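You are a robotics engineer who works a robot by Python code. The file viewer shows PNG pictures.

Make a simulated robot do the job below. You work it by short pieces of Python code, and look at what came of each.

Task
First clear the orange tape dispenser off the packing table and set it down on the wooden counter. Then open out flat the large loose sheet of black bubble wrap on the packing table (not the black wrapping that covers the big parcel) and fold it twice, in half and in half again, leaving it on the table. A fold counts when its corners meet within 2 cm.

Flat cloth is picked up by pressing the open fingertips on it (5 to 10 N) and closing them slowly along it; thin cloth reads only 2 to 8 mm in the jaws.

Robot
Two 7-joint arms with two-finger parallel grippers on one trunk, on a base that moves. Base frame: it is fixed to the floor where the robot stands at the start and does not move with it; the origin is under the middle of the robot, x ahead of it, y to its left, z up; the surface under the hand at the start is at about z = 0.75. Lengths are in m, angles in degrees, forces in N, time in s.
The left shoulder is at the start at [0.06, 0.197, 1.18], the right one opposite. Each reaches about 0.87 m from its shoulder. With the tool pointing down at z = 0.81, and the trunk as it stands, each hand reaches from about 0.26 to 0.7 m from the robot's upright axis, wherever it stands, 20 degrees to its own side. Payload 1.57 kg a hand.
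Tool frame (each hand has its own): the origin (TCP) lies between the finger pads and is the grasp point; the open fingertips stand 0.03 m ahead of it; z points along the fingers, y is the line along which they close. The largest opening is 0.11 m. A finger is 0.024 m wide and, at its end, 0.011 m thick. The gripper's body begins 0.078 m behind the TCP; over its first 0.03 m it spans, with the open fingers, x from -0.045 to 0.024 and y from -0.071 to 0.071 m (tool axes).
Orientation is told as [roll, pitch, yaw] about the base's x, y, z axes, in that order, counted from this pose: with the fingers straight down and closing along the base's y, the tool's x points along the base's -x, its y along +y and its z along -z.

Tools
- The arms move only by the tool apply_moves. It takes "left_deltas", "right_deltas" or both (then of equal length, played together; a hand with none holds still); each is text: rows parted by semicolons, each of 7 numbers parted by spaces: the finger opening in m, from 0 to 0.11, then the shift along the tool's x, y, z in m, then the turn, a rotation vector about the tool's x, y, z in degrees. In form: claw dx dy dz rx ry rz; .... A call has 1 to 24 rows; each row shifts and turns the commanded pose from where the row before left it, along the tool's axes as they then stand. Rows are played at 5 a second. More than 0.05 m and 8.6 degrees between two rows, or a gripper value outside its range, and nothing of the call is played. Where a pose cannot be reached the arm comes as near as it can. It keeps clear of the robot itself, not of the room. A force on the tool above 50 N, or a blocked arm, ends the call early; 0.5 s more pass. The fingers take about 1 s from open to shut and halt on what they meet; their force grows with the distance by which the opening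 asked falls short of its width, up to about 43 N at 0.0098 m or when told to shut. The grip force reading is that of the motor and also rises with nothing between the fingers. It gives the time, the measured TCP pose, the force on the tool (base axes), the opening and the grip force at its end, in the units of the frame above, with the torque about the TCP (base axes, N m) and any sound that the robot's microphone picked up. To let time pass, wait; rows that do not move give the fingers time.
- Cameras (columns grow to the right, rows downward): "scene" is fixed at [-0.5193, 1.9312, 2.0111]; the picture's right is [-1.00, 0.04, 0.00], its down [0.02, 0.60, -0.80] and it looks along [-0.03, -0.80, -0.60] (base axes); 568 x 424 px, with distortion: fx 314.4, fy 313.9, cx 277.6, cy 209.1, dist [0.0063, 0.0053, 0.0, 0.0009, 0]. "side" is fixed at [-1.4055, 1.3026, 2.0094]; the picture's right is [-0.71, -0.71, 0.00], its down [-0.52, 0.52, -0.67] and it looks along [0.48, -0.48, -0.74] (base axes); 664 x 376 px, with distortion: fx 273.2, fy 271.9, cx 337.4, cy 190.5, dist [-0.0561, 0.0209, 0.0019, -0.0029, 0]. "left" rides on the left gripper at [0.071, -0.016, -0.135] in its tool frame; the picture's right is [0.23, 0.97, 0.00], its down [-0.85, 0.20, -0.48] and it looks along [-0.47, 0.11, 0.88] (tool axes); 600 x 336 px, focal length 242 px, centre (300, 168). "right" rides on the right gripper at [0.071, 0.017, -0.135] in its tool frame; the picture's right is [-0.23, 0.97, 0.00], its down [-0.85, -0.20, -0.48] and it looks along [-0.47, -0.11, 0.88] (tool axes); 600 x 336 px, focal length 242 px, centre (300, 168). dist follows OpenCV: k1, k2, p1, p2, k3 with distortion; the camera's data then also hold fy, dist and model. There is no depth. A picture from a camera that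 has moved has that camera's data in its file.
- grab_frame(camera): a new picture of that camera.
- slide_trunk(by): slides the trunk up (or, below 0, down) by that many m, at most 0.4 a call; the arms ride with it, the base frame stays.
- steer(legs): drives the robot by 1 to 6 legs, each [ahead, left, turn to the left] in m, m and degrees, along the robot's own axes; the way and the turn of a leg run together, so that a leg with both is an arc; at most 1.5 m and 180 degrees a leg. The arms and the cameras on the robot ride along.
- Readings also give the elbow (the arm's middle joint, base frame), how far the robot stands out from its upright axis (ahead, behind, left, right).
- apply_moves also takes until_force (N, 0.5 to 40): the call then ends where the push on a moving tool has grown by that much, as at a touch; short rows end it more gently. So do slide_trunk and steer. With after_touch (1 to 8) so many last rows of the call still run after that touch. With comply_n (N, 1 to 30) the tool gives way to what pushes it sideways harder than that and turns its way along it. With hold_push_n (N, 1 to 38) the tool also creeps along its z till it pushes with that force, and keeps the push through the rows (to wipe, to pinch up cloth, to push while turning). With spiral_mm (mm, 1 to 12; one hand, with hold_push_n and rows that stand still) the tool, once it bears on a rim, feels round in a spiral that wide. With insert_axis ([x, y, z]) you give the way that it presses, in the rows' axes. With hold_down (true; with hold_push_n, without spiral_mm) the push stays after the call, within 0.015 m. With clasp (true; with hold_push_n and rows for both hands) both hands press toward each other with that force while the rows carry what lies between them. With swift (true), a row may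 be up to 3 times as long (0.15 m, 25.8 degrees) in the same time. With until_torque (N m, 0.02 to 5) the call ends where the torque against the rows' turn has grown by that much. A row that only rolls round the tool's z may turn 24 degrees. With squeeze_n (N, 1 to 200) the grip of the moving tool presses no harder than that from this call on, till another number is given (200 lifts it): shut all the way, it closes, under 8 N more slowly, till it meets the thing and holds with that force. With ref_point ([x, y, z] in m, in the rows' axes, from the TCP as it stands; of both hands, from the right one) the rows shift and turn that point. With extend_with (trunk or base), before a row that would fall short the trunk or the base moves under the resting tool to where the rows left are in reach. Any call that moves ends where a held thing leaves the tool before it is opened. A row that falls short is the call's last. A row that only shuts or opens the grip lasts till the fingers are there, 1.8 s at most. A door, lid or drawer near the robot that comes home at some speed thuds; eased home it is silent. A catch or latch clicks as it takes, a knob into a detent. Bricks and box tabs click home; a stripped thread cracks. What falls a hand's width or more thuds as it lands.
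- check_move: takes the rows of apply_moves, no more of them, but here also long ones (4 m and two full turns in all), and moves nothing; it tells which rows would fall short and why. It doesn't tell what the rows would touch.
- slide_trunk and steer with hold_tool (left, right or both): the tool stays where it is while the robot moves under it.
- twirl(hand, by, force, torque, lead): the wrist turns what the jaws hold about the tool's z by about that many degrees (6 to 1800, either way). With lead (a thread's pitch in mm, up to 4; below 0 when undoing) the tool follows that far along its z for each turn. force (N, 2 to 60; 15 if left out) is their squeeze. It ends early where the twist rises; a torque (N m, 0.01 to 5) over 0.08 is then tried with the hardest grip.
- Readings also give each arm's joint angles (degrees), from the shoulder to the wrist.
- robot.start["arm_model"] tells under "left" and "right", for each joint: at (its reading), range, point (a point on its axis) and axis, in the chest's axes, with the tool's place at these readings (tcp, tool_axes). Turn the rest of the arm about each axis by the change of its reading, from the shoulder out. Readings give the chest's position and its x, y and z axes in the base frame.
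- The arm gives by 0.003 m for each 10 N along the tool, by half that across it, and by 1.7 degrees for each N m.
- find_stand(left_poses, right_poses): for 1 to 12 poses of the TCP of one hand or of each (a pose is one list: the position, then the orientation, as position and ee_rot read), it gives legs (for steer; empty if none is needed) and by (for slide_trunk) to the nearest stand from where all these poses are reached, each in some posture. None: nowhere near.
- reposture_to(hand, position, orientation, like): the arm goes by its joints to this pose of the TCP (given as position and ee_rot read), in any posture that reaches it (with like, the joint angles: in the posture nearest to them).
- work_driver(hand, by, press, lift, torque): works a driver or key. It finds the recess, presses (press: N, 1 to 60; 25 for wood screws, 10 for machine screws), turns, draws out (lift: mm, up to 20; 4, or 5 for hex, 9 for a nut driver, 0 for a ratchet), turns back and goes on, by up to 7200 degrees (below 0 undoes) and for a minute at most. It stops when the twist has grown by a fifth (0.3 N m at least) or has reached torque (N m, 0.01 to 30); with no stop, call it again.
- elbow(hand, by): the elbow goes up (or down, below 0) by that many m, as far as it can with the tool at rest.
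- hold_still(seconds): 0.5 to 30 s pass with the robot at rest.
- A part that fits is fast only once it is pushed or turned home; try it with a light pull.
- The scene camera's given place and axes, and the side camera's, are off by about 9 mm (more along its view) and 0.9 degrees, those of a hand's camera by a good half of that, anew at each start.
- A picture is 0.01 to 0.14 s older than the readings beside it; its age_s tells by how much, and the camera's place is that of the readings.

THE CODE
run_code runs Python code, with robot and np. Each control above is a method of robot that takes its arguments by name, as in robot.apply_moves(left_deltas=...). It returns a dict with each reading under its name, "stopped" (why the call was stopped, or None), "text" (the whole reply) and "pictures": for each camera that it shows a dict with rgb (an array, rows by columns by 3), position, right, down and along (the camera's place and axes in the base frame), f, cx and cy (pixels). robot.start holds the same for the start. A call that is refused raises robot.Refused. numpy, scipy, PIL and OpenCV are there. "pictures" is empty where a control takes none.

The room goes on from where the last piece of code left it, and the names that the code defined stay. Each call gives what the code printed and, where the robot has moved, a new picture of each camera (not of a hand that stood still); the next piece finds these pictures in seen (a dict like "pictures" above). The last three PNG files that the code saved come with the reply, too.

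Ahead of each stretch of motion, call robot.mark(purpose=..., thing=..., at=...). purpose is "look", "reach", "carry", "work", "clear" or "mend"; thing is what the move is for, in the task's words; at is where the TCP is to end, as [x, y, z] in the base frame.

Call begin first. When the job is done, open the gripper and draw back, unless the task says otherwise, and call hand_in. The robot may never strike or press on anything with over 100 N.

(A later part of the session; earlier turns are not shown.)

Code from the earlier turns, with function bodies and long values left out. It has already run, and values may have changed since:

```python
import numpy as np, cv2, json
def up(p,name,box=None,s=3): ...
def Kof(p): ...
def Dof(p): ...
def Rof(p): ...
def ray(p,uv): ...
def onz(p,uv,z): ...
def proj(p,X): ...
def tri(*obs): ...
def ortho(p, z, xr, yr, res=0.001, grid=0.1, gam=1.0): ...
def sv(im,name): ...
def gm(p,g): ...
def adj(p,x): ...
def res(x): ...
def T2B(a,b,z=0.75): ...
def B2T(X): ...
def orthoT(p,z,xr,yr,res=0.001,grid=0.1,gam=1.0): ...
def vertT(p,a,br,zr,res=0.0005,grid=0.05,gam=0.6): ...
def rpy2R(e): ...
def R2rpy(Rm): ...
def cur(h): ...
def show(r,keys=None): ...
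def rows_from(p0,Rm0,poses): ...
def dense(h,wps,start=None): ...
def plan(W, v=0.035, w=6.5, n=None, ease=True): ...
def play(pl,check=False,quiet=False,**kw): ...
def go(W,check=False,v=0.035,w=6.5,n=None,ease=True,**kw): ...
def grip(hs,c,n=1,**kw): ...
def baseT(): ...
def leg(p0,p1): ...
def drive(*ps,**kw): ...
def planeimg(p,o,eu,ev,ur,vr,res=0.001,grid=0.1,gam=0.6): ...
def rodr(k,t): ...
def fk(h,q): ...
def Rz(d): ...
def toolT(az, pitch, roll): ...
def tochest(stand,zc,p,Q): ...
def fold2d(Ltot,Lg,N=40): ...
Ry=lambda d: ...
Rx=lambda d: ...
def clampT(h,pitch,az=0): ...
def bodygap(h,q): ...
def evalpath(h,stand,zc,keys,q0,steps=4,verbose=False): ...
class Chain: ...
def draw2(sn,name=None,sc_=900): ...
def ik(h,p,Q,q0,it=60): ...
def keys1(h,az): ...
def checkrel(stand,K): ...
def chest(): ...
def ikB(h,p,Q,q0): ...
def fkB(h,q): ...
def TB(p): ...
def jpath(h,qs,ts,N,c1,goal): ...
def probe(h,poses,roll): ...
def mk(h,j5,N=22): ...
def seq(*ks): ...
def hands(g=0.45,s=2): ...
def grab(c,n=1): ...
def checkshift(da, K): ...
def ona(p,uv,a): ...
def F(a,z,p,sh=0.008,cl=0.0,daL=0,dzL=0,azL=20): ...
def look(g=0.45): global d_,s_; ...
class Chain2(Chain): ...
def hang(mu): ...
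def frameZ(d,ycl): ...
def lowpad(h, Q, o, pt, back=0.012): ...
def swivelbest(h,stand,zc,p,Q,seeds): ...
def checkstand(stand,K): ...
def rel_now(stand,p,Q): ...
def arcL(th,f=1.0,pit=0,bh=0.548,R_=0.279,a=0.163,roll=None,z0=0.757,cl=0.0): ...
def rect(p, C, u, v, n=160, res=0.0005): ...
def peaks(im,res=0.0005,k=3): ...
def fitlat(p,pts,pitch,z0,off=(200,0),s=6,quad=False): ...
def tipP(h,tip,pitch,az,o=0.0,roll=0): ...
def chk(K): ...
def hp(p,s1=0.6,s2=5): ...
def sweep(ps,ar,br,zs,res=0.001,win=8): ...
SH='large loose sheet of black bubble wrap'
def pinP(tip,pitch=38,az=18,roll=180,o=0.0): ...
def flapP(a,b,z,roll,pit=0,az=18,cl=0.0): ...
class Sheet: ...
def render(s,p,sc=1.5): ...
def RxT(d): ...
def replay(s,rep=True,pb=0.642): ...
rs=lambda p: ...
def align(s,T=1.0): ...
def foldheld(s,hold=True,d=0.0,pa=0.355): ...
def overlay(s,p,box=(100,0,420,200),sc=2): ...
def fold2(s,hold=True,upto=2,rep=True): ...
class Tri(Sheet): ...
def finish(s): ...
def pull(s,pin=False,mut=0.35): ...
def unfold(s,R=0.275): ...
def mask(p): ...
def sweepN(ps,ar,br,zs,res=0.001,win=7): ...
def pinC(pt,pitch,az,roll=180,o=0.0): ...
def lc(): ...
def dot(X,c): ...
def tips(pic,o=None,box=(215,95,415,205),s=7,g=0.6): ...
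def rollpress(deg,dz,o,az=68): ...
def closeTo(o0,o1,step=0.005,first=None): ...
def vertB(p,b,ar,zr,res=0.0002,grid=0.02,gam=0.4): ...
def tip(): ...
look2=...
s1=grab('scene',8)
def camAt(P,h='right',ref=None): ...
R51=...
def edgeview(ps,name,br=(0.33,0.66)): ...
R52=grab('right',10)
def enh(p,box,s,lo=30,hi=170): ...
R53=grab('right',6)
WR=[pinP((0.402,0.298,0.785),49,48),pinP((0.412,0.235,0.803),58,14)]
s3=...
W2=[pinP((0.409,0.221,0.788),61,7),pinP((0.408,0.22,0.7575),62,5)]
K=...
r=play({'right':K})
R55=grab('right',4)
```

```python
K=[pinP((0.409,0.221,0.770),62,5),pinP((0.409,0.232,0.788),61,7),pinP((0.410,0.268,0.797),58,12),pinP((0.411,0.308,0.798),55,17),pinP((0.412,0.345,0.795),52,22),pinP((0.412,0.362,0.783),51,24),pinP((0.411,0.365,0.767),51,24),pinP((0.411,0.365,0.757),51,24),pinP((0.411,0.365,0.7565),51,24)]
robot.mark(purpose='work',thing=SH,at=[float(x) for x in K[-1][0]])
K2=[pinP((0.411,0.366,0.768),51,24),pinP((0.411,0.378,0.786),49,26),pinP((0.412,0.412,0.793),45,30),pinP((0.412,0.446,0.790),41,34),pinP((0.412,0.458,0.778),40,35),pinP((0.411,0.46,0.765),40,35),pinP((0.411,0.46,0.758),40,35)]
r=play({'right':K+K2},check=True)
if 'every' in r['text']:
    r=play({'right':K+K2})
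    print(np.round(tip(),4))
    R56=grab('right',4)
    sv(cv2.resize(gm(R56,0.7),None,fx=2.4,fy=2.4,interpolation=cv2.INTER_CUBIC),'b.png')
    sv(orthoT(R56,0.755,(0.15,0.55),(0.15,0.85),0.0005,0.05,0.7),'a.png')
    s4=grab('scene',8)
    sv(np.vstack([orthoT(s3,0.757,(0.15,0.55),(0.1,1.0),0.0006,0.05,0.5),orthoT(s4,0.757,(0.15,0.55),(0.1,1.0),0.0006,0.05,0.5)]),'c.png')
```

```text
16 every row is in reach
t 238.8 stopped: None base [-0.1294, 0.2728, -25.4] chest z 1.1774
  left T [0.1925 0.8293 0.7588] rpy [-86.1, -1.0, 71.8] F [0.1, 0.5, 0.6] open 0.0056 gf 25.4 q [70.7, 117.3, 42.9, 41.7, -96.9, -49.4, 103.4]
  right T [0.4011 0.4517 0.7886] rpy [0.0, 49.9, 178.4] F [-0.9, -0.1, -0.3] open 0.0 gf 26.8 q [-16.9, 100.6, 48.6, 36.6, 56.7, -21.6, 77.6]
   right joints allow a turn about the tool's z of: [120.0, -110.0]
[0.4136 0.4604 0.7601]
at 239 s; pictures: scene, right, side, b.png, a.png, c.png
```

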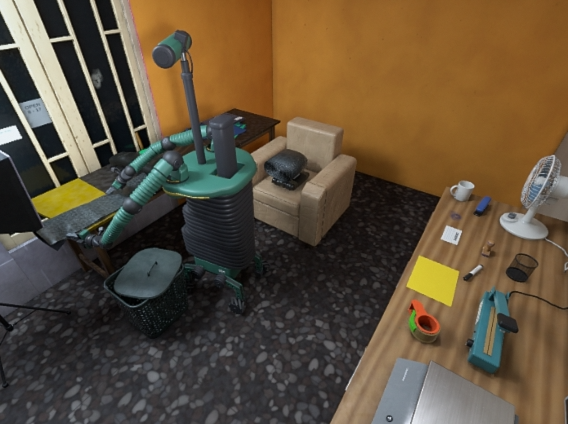

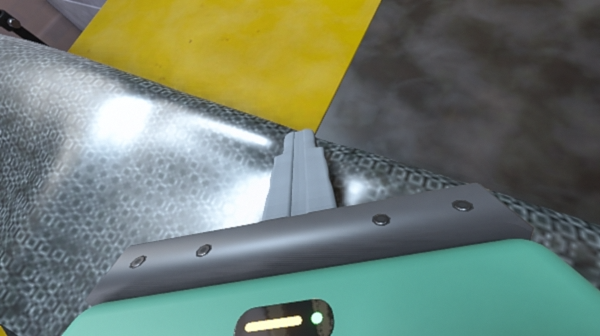

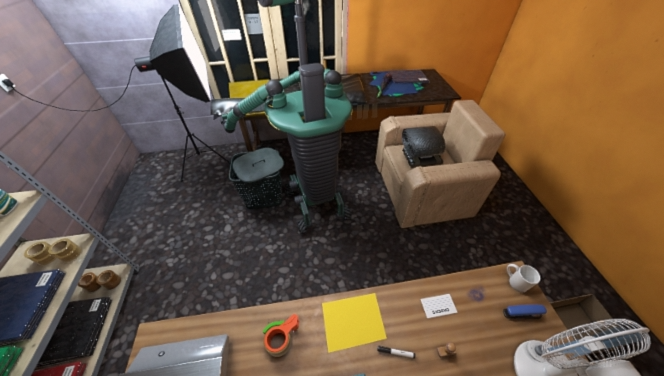

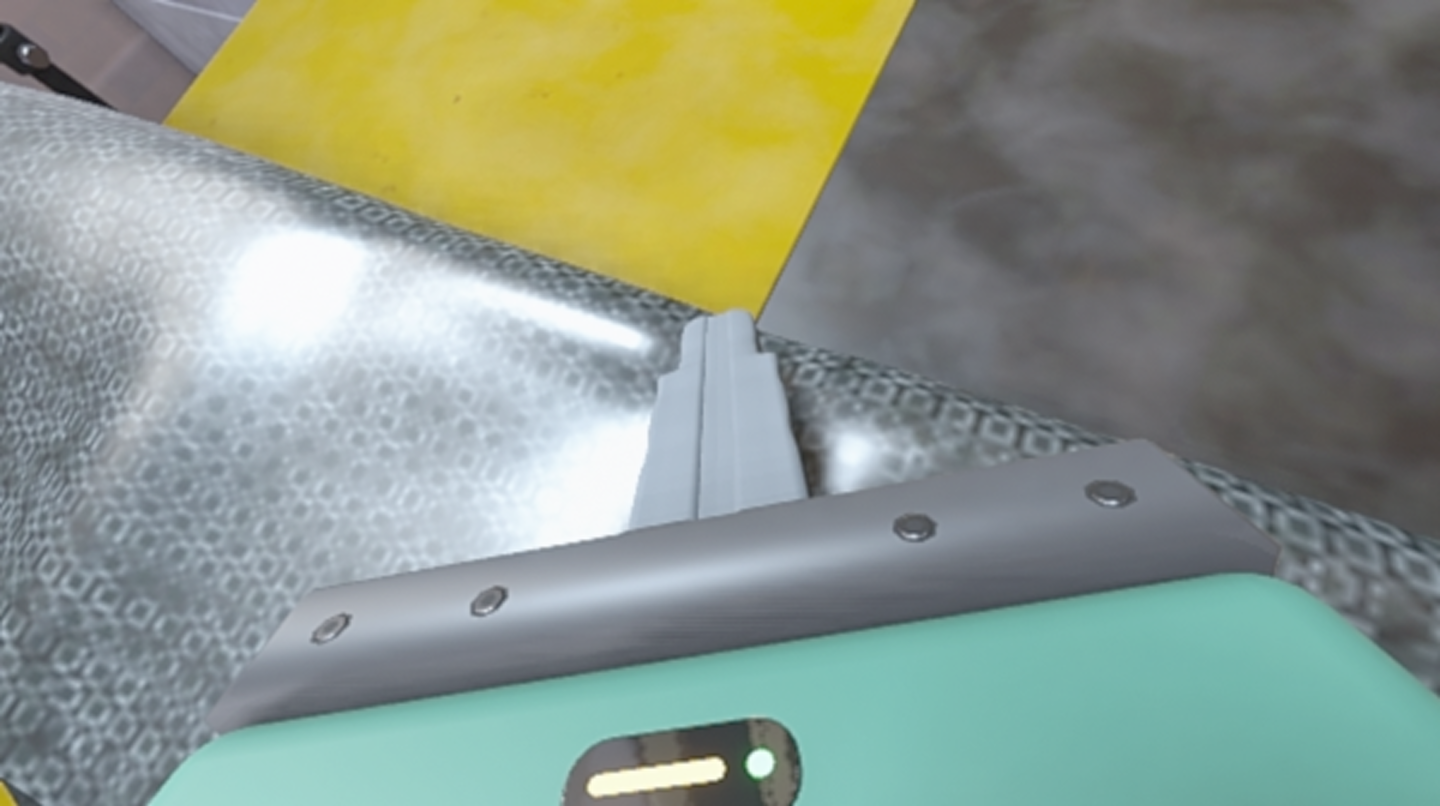

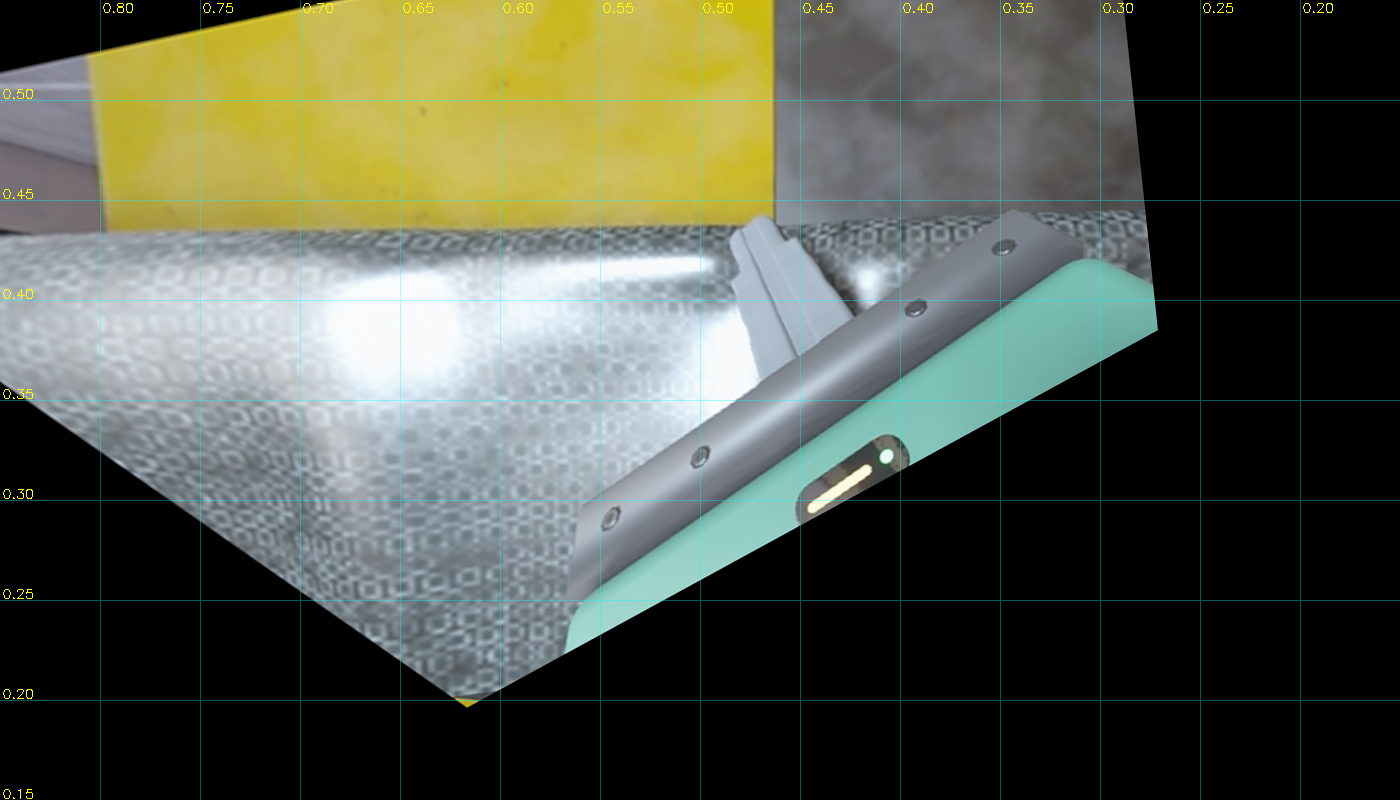

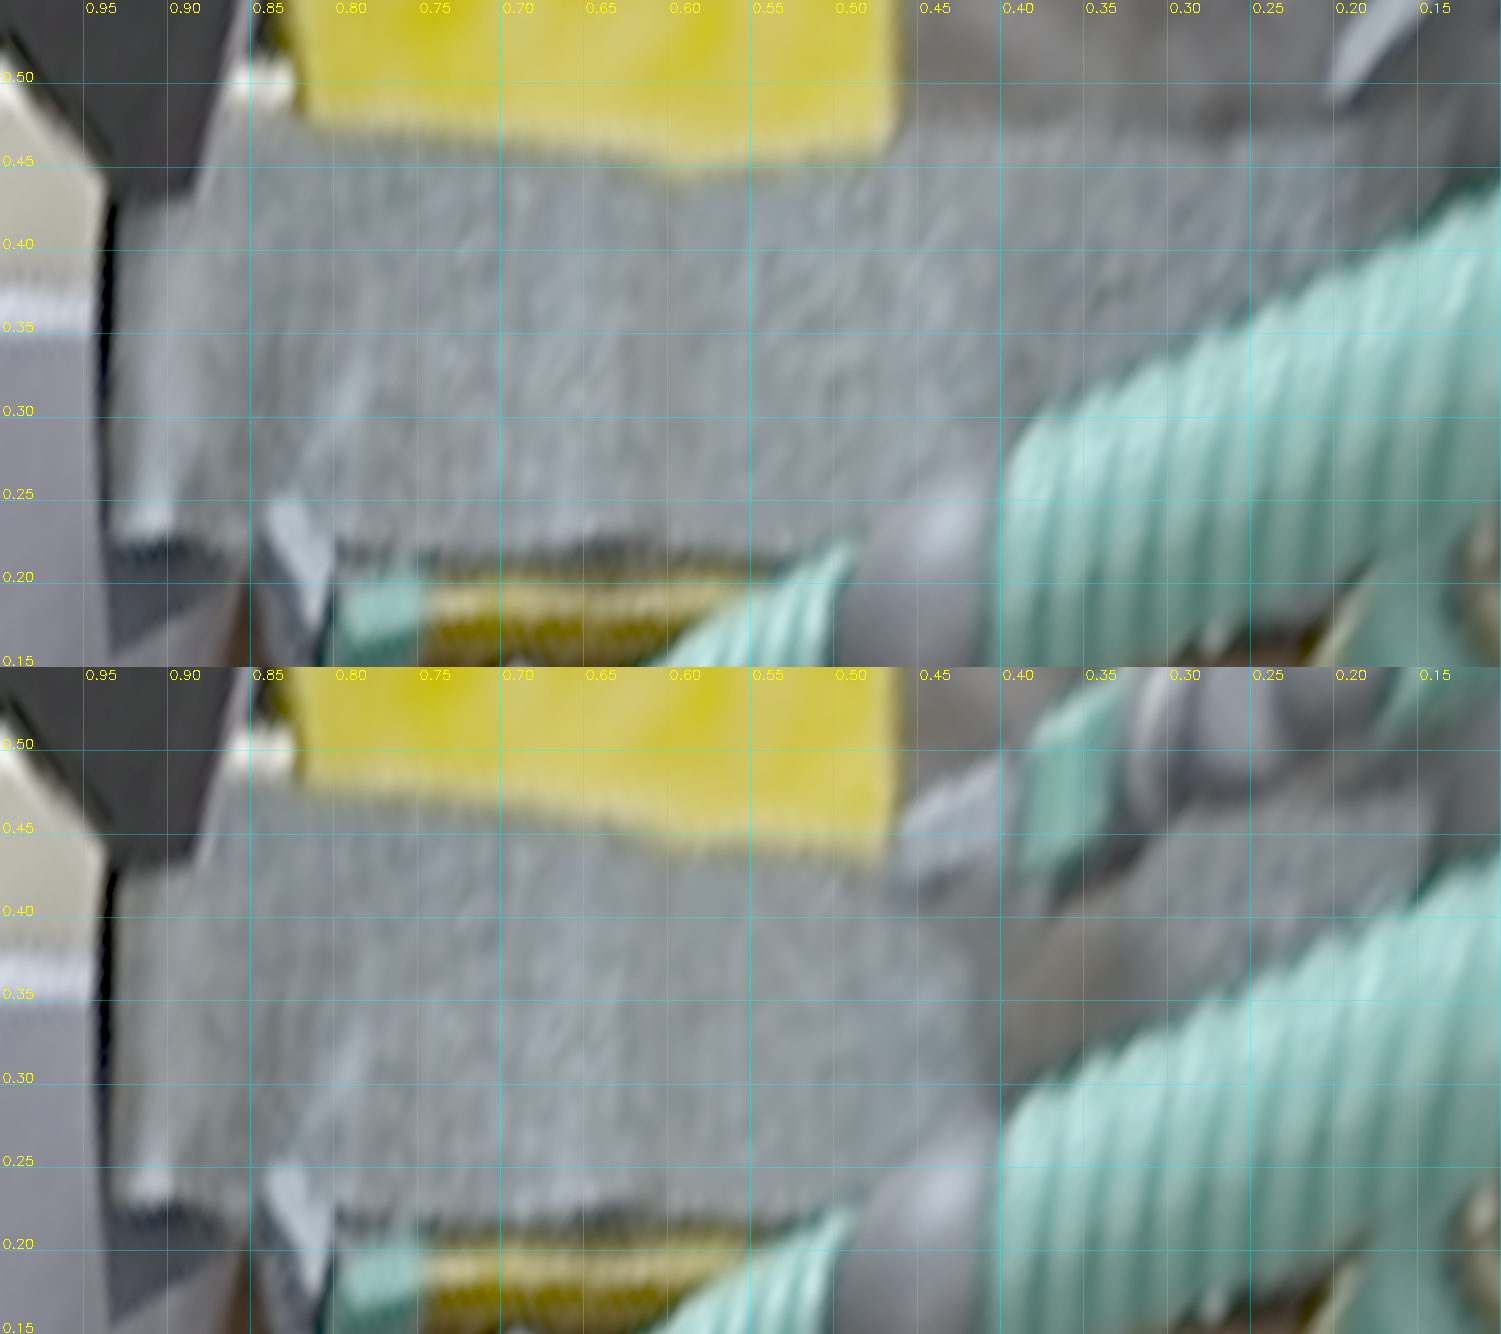

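```python
WR=[pinP((0.408,0.452,0.790),40,35),pinP((0.31,0.32,0.805),39,31),pinP((0.226,0.208,0.776),38,26)]
r=go({'right':WR},check=True)
if 'every' in r['text']:
    robot.mark(purpose='reach',thing=SH,at=[float(x) for x in WR[-1][0]])
    r=go({'right':WR},v=0.04,w=6.5)
    print(np.round(tip(),4))
    R57=grab('right',4)
    sv(cv2.resize(gm(R57,0.8),None,fx=2.4,fy=2.4,interpolation=cv2.INTER_CUBIC),'b.png')
    sv(orthoT(R57,0.755,(0.15,0.45),(0.1,0.65),0.0004,0.05,0.9),'a.png')
    s5=grab('scene',8)
    sv(np.vstack([orthoT(s1,0.757,(0.15,0.55),(0.1,1.0),0.0006,0.05,0.5),orthoT(s5,0.757,(0.15,0.55),(0.1,1.0),0.0006,0.05,0.5)]),'c.png')
```

```text
12 every row is in reach
t 242.2 stopped: None base [-0.1294, 0.2728, -25.4] chest z 1.1783
  left T [0.1924 0.8291 0.7591] rpy [-86.1, -1.0, 71.8] F [0.0, 0.3, 0.1] open 0.0056 gf 25.4 q [70.0, 117.9, 42.8, 40.2, -97.1, -49.7, 104.4]
  right T [0.2105 0.2017 0.8034] rpy [-0.2, 51.9, 169.6] F [0.3, -0.3, -0.2] open 0.0 gf 26.5 q [27.8, 90.7, 42.9, 126.3, 1.2, -72.2, 121.9]
   right joints allow a turn about the tool's z of: [100.0, -150.0]
[0.225  0.2089 0.7754]
at 242 s; pictures: scene, right, side, b.png, a.png, c.png
```

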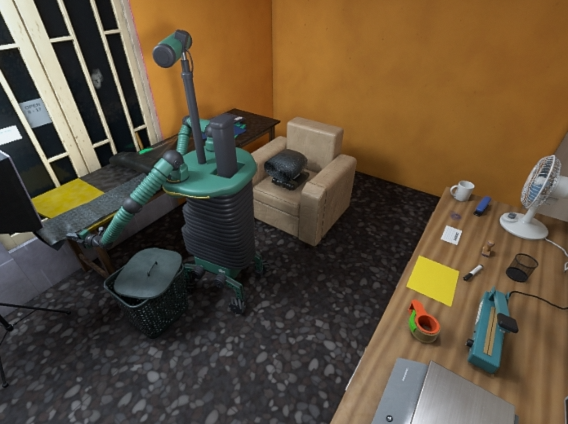

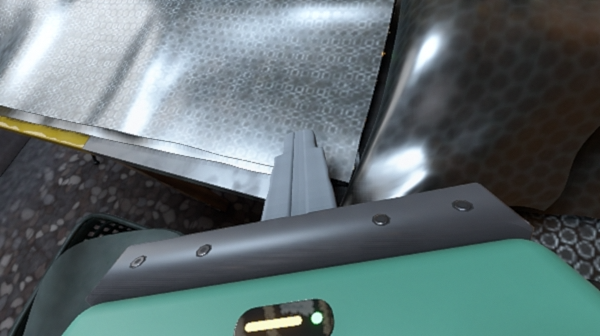

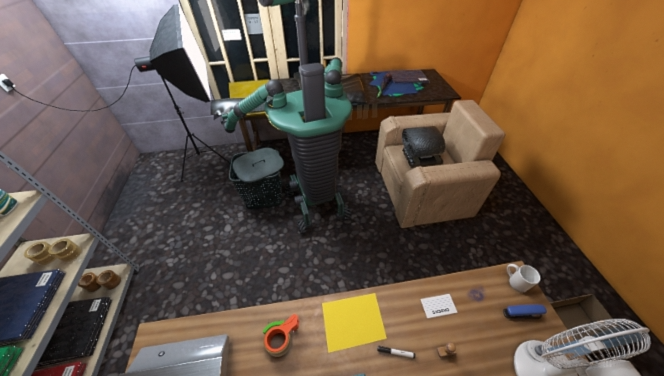

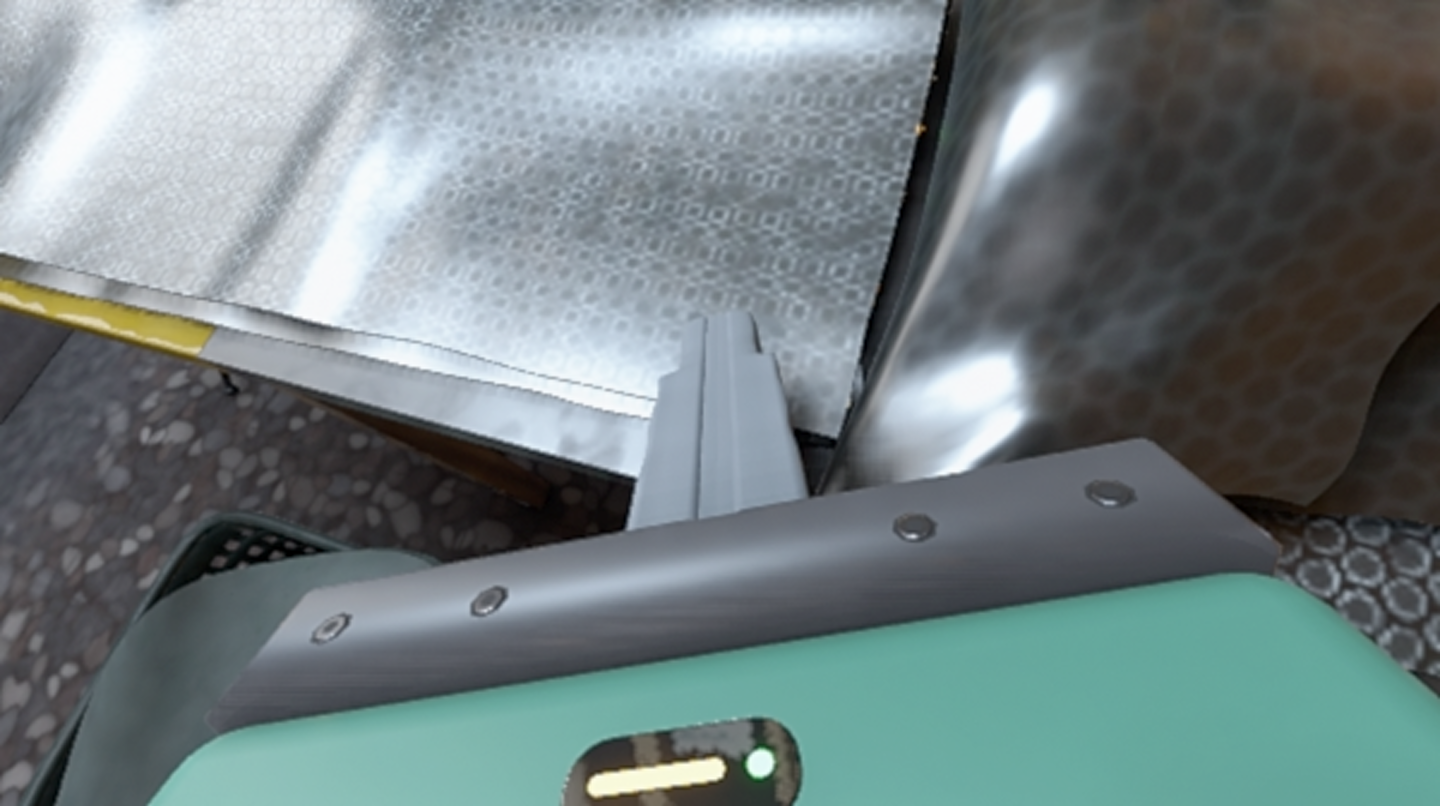

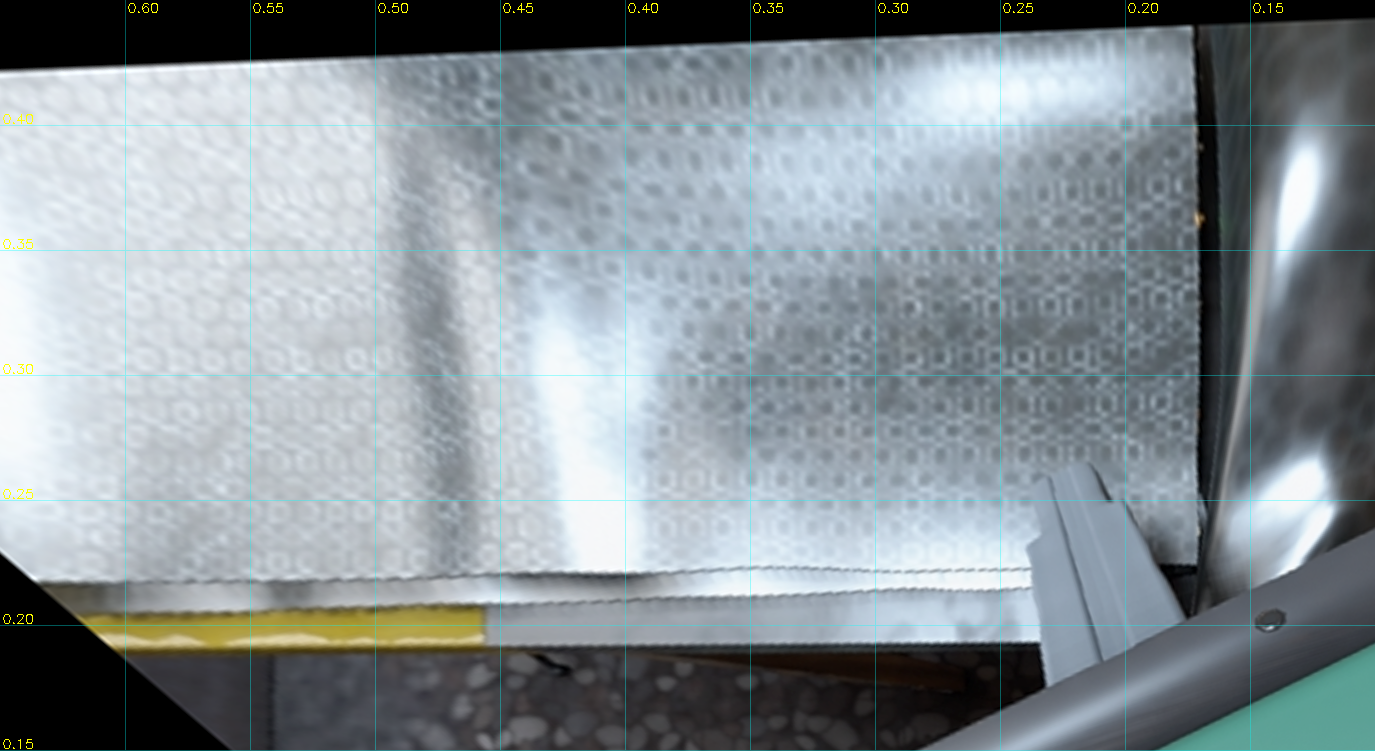

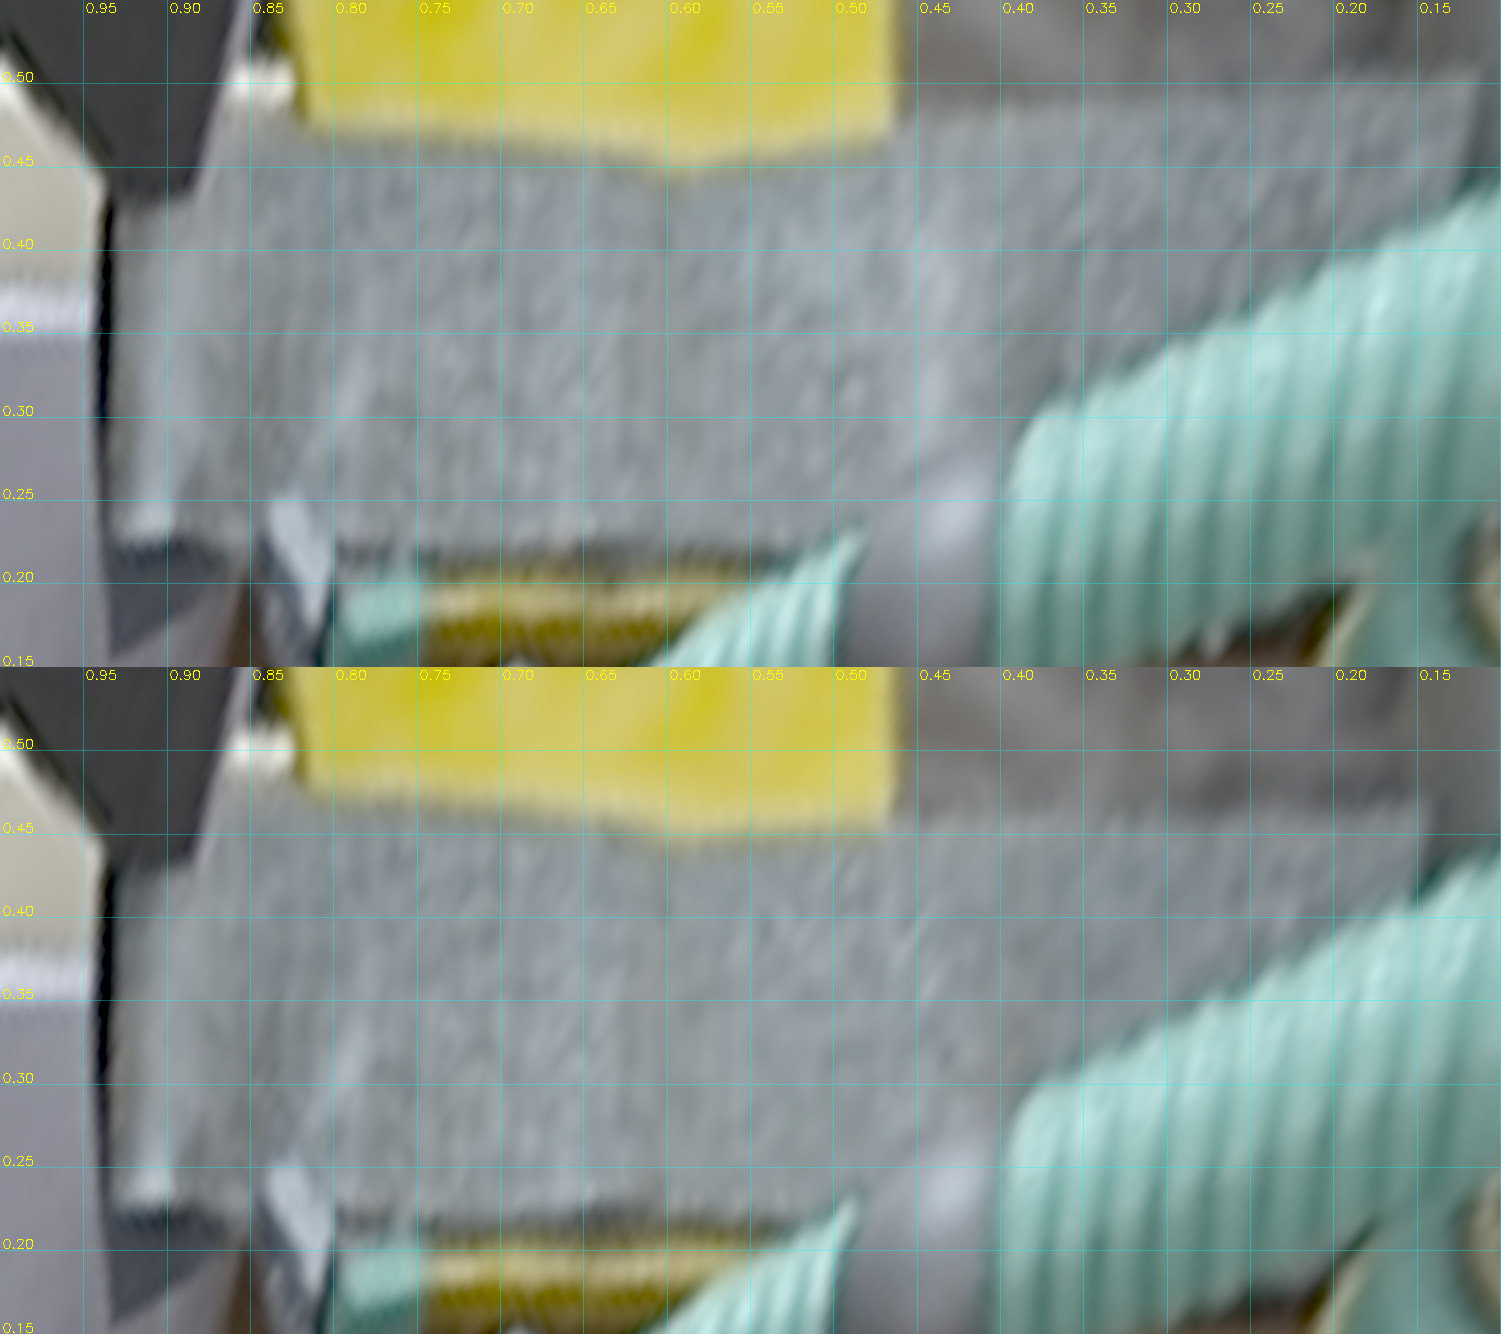

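```python
K=[pinP((0.236,0.206,0.768),38,26),pinP((0.241,0.205,0.762),38,26),pinP((0.241,0.205,0.758),38,26),pinP((0.241,0.205,0.7555),38,26),pinP((0.241,0.205,0.7535),38,26)]
robot.mark(purpose='work',thing=SH,at=[float(x) for x in K[-2][0]])
r=play({'right':K},until_force=3.5)
print(np.round(tip(),4))
R58=grab('right',4)
sv(orthoT(R58,0.755,(0.15,0.45),(0.1,0.65),0.0004,0.05,0.9),'a.png')
```

```text
t 244.3 stopped: stopped in row 5 (right hand): the force on the tool changed by as much as was asked; the commanded pose now lies on the row's line, as far along as the tool got base [-0.1294, 0.2728, -25.4] chest z 1.179
  left T [0.1923 0.829  0.7591] rpy [-86.1, -1.0, 71.8] F [-0.2, 0.1, 0.1] open 0.0056 gf 26.2 q [69.8, 118.1, 42.8, 39.7, -97.2, -49.8, 104.6]
  right T [0.2244 0.197  0.7845] rpy [-0.4, 52.3, 169.0] F [0.4, -0.1, 2.2] open 0.0 gf 26.4 q [28.2, 93.0, 41.5, 121.7, -1.3, -69.5, 122.4]
   right joints allow a turn about the tool's z of: [100.0, -150.0] | stopped in row 5 (right hand): the force on the tool changed by as much as was asked; the commanded pose now lies on the row's line, as far along as the tool got
[0.2391 0.2042 0.7567]
at 244 s; pictures: scene, right, side, a.png
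```

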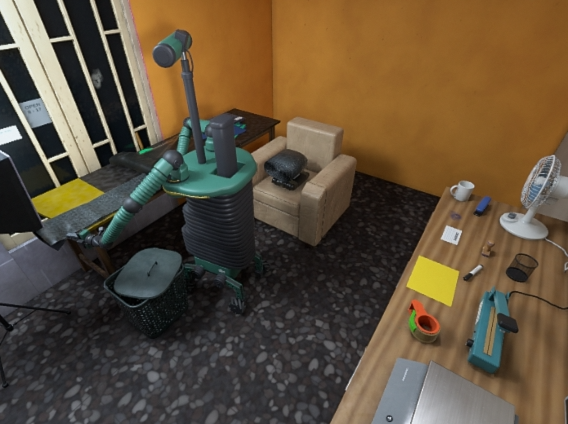

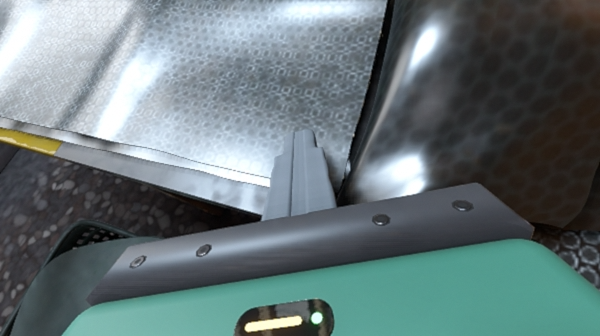

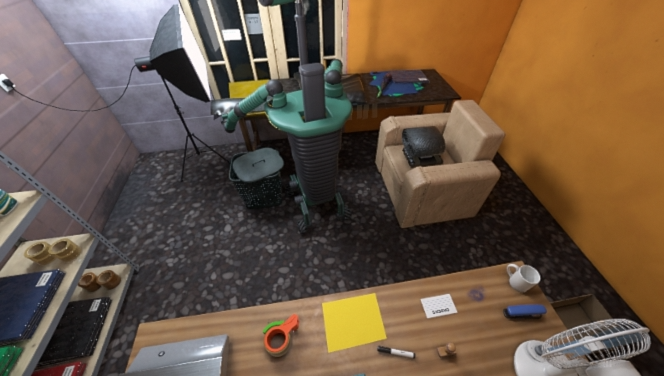

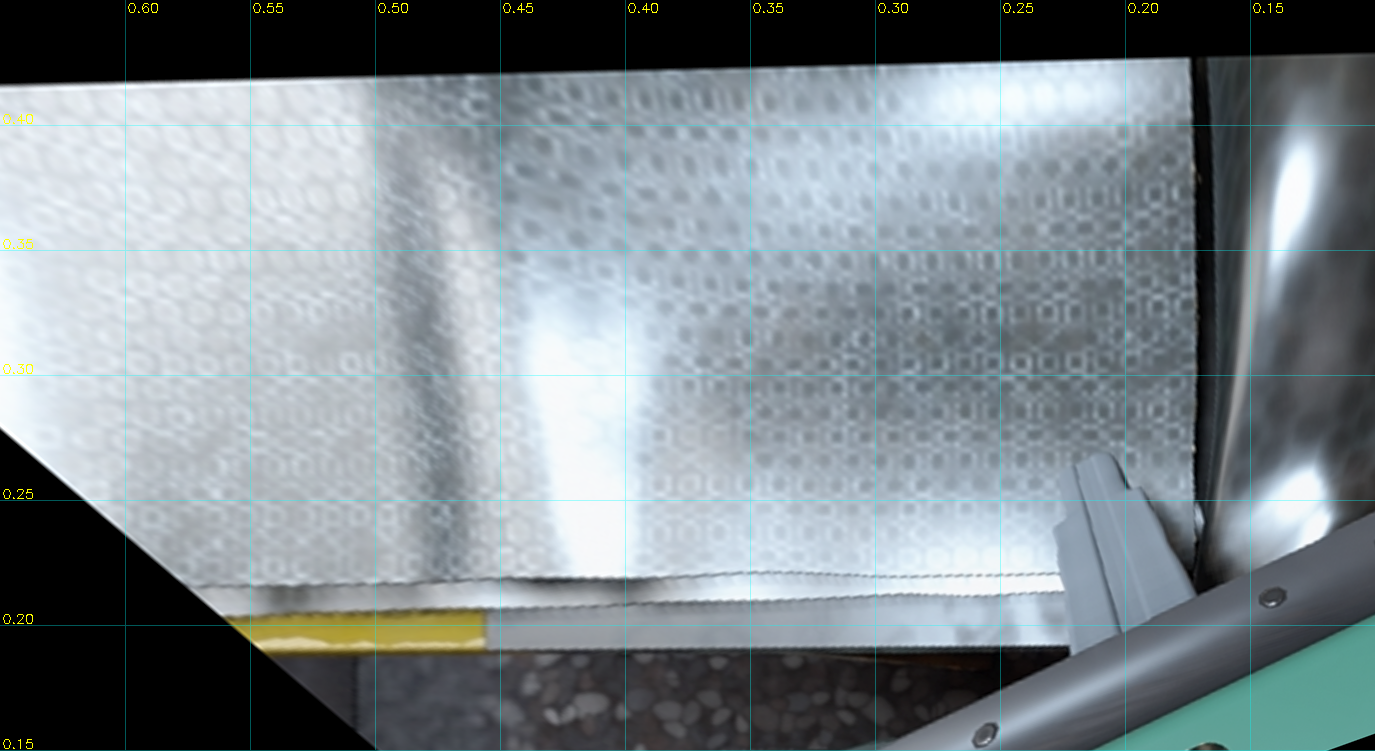

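```python
pR,QR=cur('right')
def Rsh(da,db,dz,base=None):
    p,Q=base or (pR,QR); return (p+T2B(da,db,0)+[0,0,dz],Q,0.0)
WL=[flapP(0.194,0.812,0.773,0),flapP(0.195,0.794,0.805,3),flapP(0.197,0.782,0.865,16),flapP(0.2,0.745,0.94,40),flapP(0.203,0.682,1.003,66)]
WR=[Rsh(0,0,-0.0006)]*5
r=go({'left':WL,'right':WR},check=True,v=0.03,w=6.5)
if 'every' in r['text']:
    robot.mark(purpose='work',thing=SH,at=[float(x) for x in WL[-1][0]])
    r=go({'left':WL,'right':WR},v=0.03,w=6.5)
    print(np.round(tip(),4))
    R59=grab('right',3)
    sv(orthoT(R59,0.755,(0.15,0.45),(0.1,0.65),0.0004,0.05,0.9),'c.png')
    s6,d6=look2()
```

```text
14 every row is in reach
t 247.6 stopped: None base [-0.1294, 0.2728, -25.4] chest z 1.1791
  left T [0.203  0.6814 1.0028] rpy [-122.1, -61.3, 93.8] F [-0.9, 0.3, 0.3] open 0.0057 gf 25.9 q [92.6, 98.8, 54.3, 105.7, -82.9, -50.4, 0.3]
  right T [0.2246 0.1969 0.7841] rpy [-0.3, 52.6, 169.0] F [-0.3, 0.4, 3.7] open 0.0 gf 27.4 q [28.2, 93.1, 41.5, 121.6, -1.5, -69.4, 122.5]
   left joints allow a turn about the tool's z of: [270.0, -170.0] | right joints allow a turn about the tool's z of: [100.0, -150.0]
[0.2395 0.2041 0.7563]
at 248 s; pictures: scene, left, side, c.png, a.png
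```

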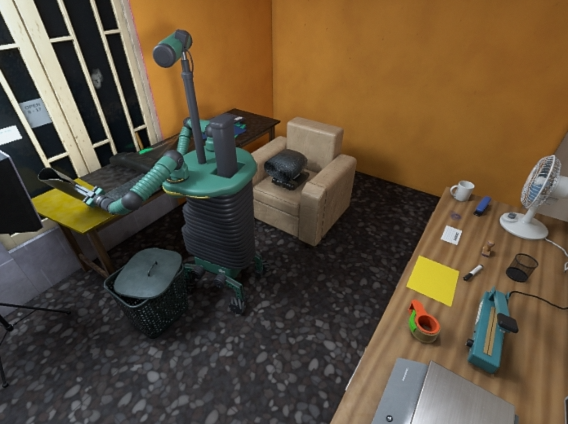

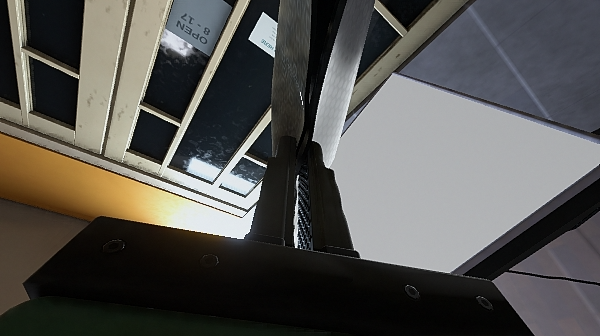

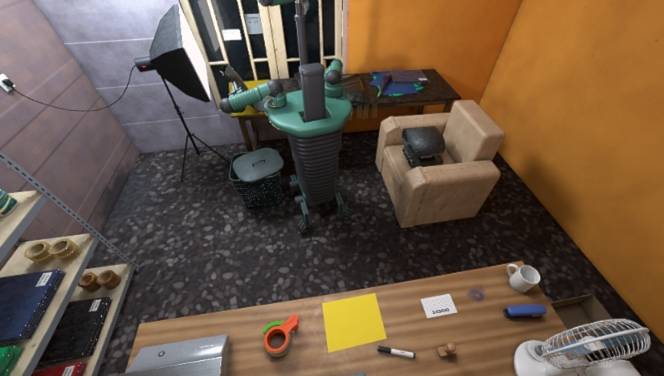

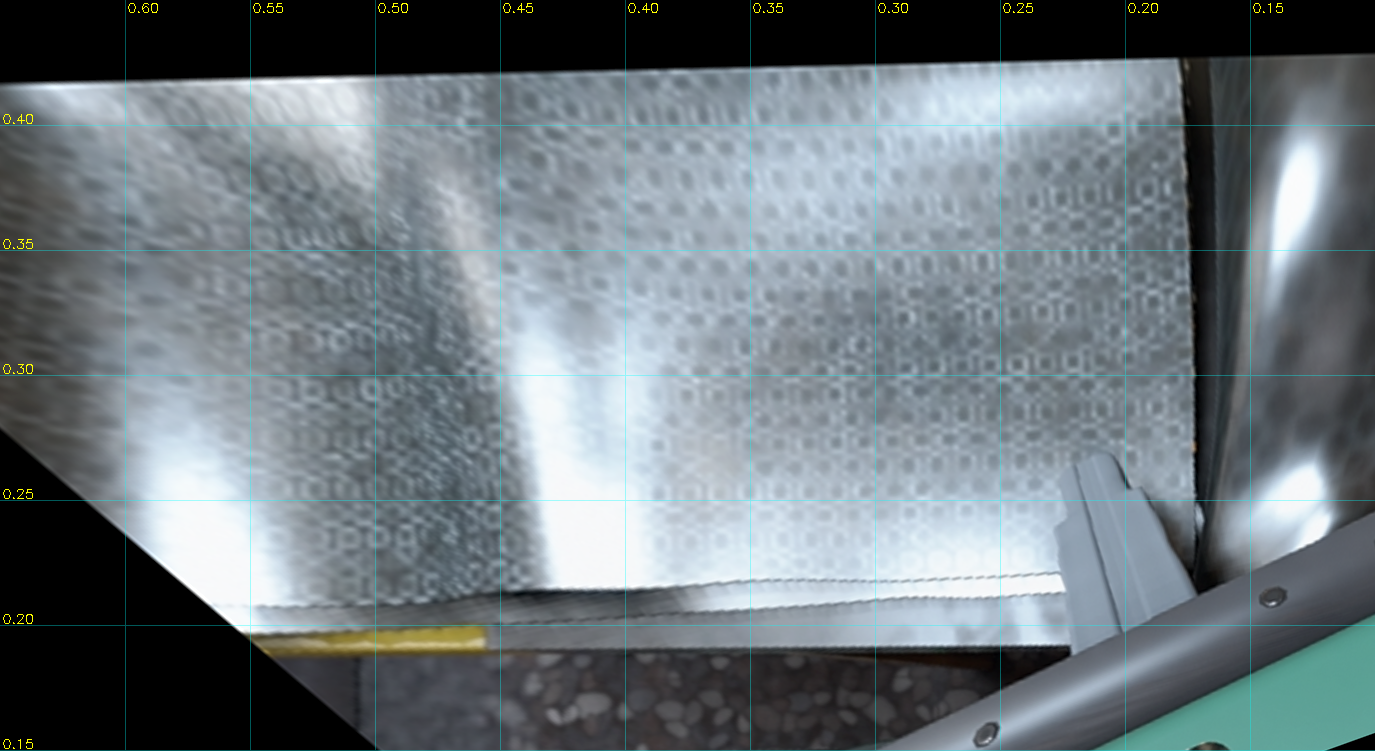

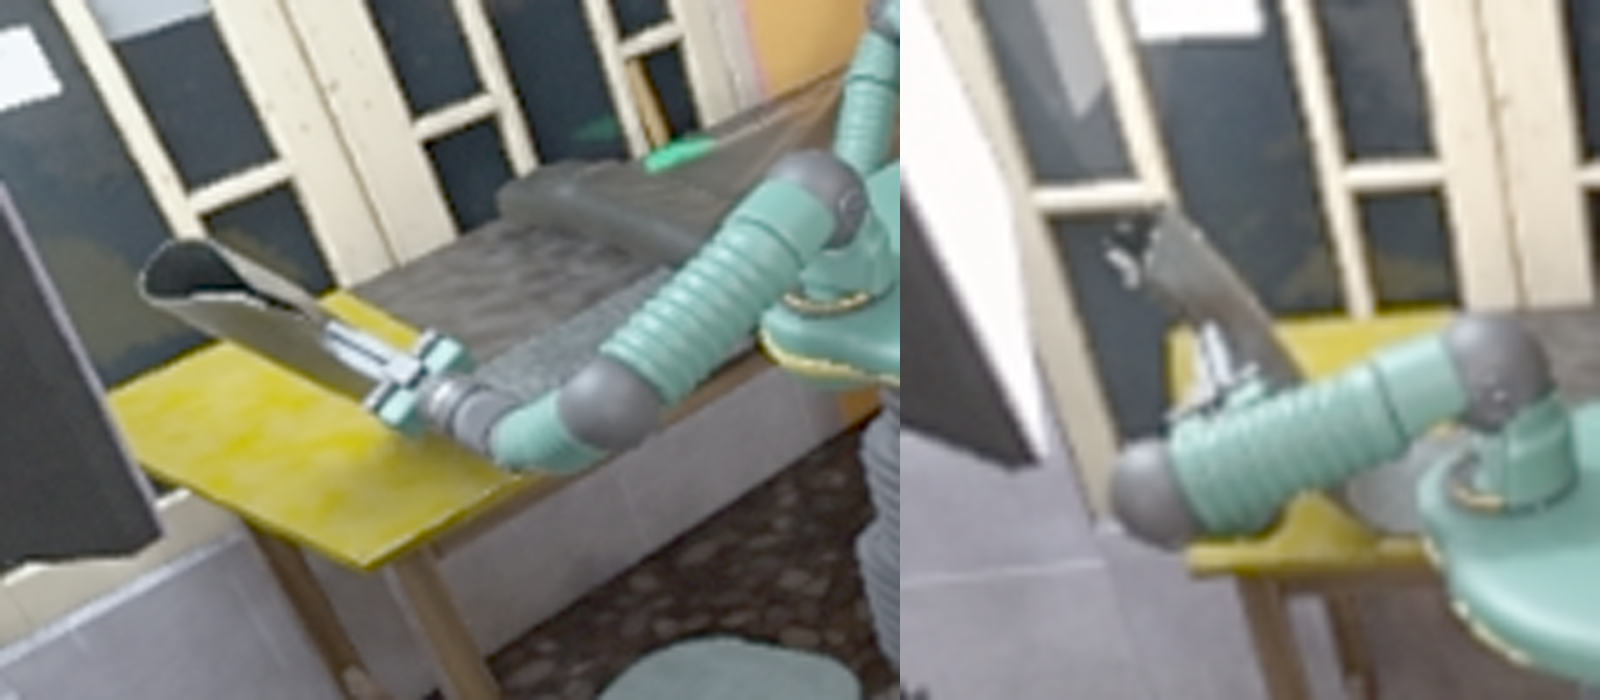

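```python
zt=tip()[2]
WL=[flapP(0.208,0.63,1.032,88),flapP(0.213,0.555,1.03,114),flapP(0.216,0.475,0.98,142)]
WR=[pinP((0.238,0.24,zt-0.0001),38,33),pinP((0.236,0.275,zt-0.0002),38,45),pinP((0.235,0.299,zt-0.0002),38,55)]
r=go({'left':WL,'right':WR},check=True,v=0.024,w=5.5)
if 'every' in r['text']:
    robot.mark(purpose='work',thing=SH,at=[float(x) for x in WL[-1][0]])
    r=go({'left':WL,'right':WR},v=0.024,w=5.5)
    print(np.round(tip(),4))
    R60=grab('right',3)
    sv(cv2.resize(gm(R60,0.55),None,fx=2.4,fy=2.4,interpolation=cv2.INTER_CUBIC),'b.png')
    sv(orthoT(R60,0.755,(0.15,0.5),(0.15,0.7),0.0004,0.05,0.55),'c.png')
    s7,d7=look2()
```

```text
17 every row is in reach
t 251.5 stopped: None base [-0.1294, 0.2728, -25.4] chest z 1.1791
  left T [0.216  0.4744 0.9808] rpy [107.0, -34.6, -148.7] F [-0.4, 0.5, -0.6] open 0.0056 gf 26.1 q [82.7, 100.4, 46.9, 116.2, -92.4, -51.0, -80.4]
  right T [0.227  0.2855 0.7848] rpy [0.2, 51.8, -161.2] F [-0.2, -0.9, 4.9] open 0.0 gf 27.6 q [24.0, 88.9, 42.4, 110.4, -11.4, -37.6, 115.9]
   left joints allow a turn about the tool's z of: [90.0, -250.0] | right joints allow a turn about the tool's z of: [130.0, -150.0]
[0.2363 0.2987 0.7568]
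at 252 s; pictures: scene, right, left, side, b.png, c.png, a.png
```

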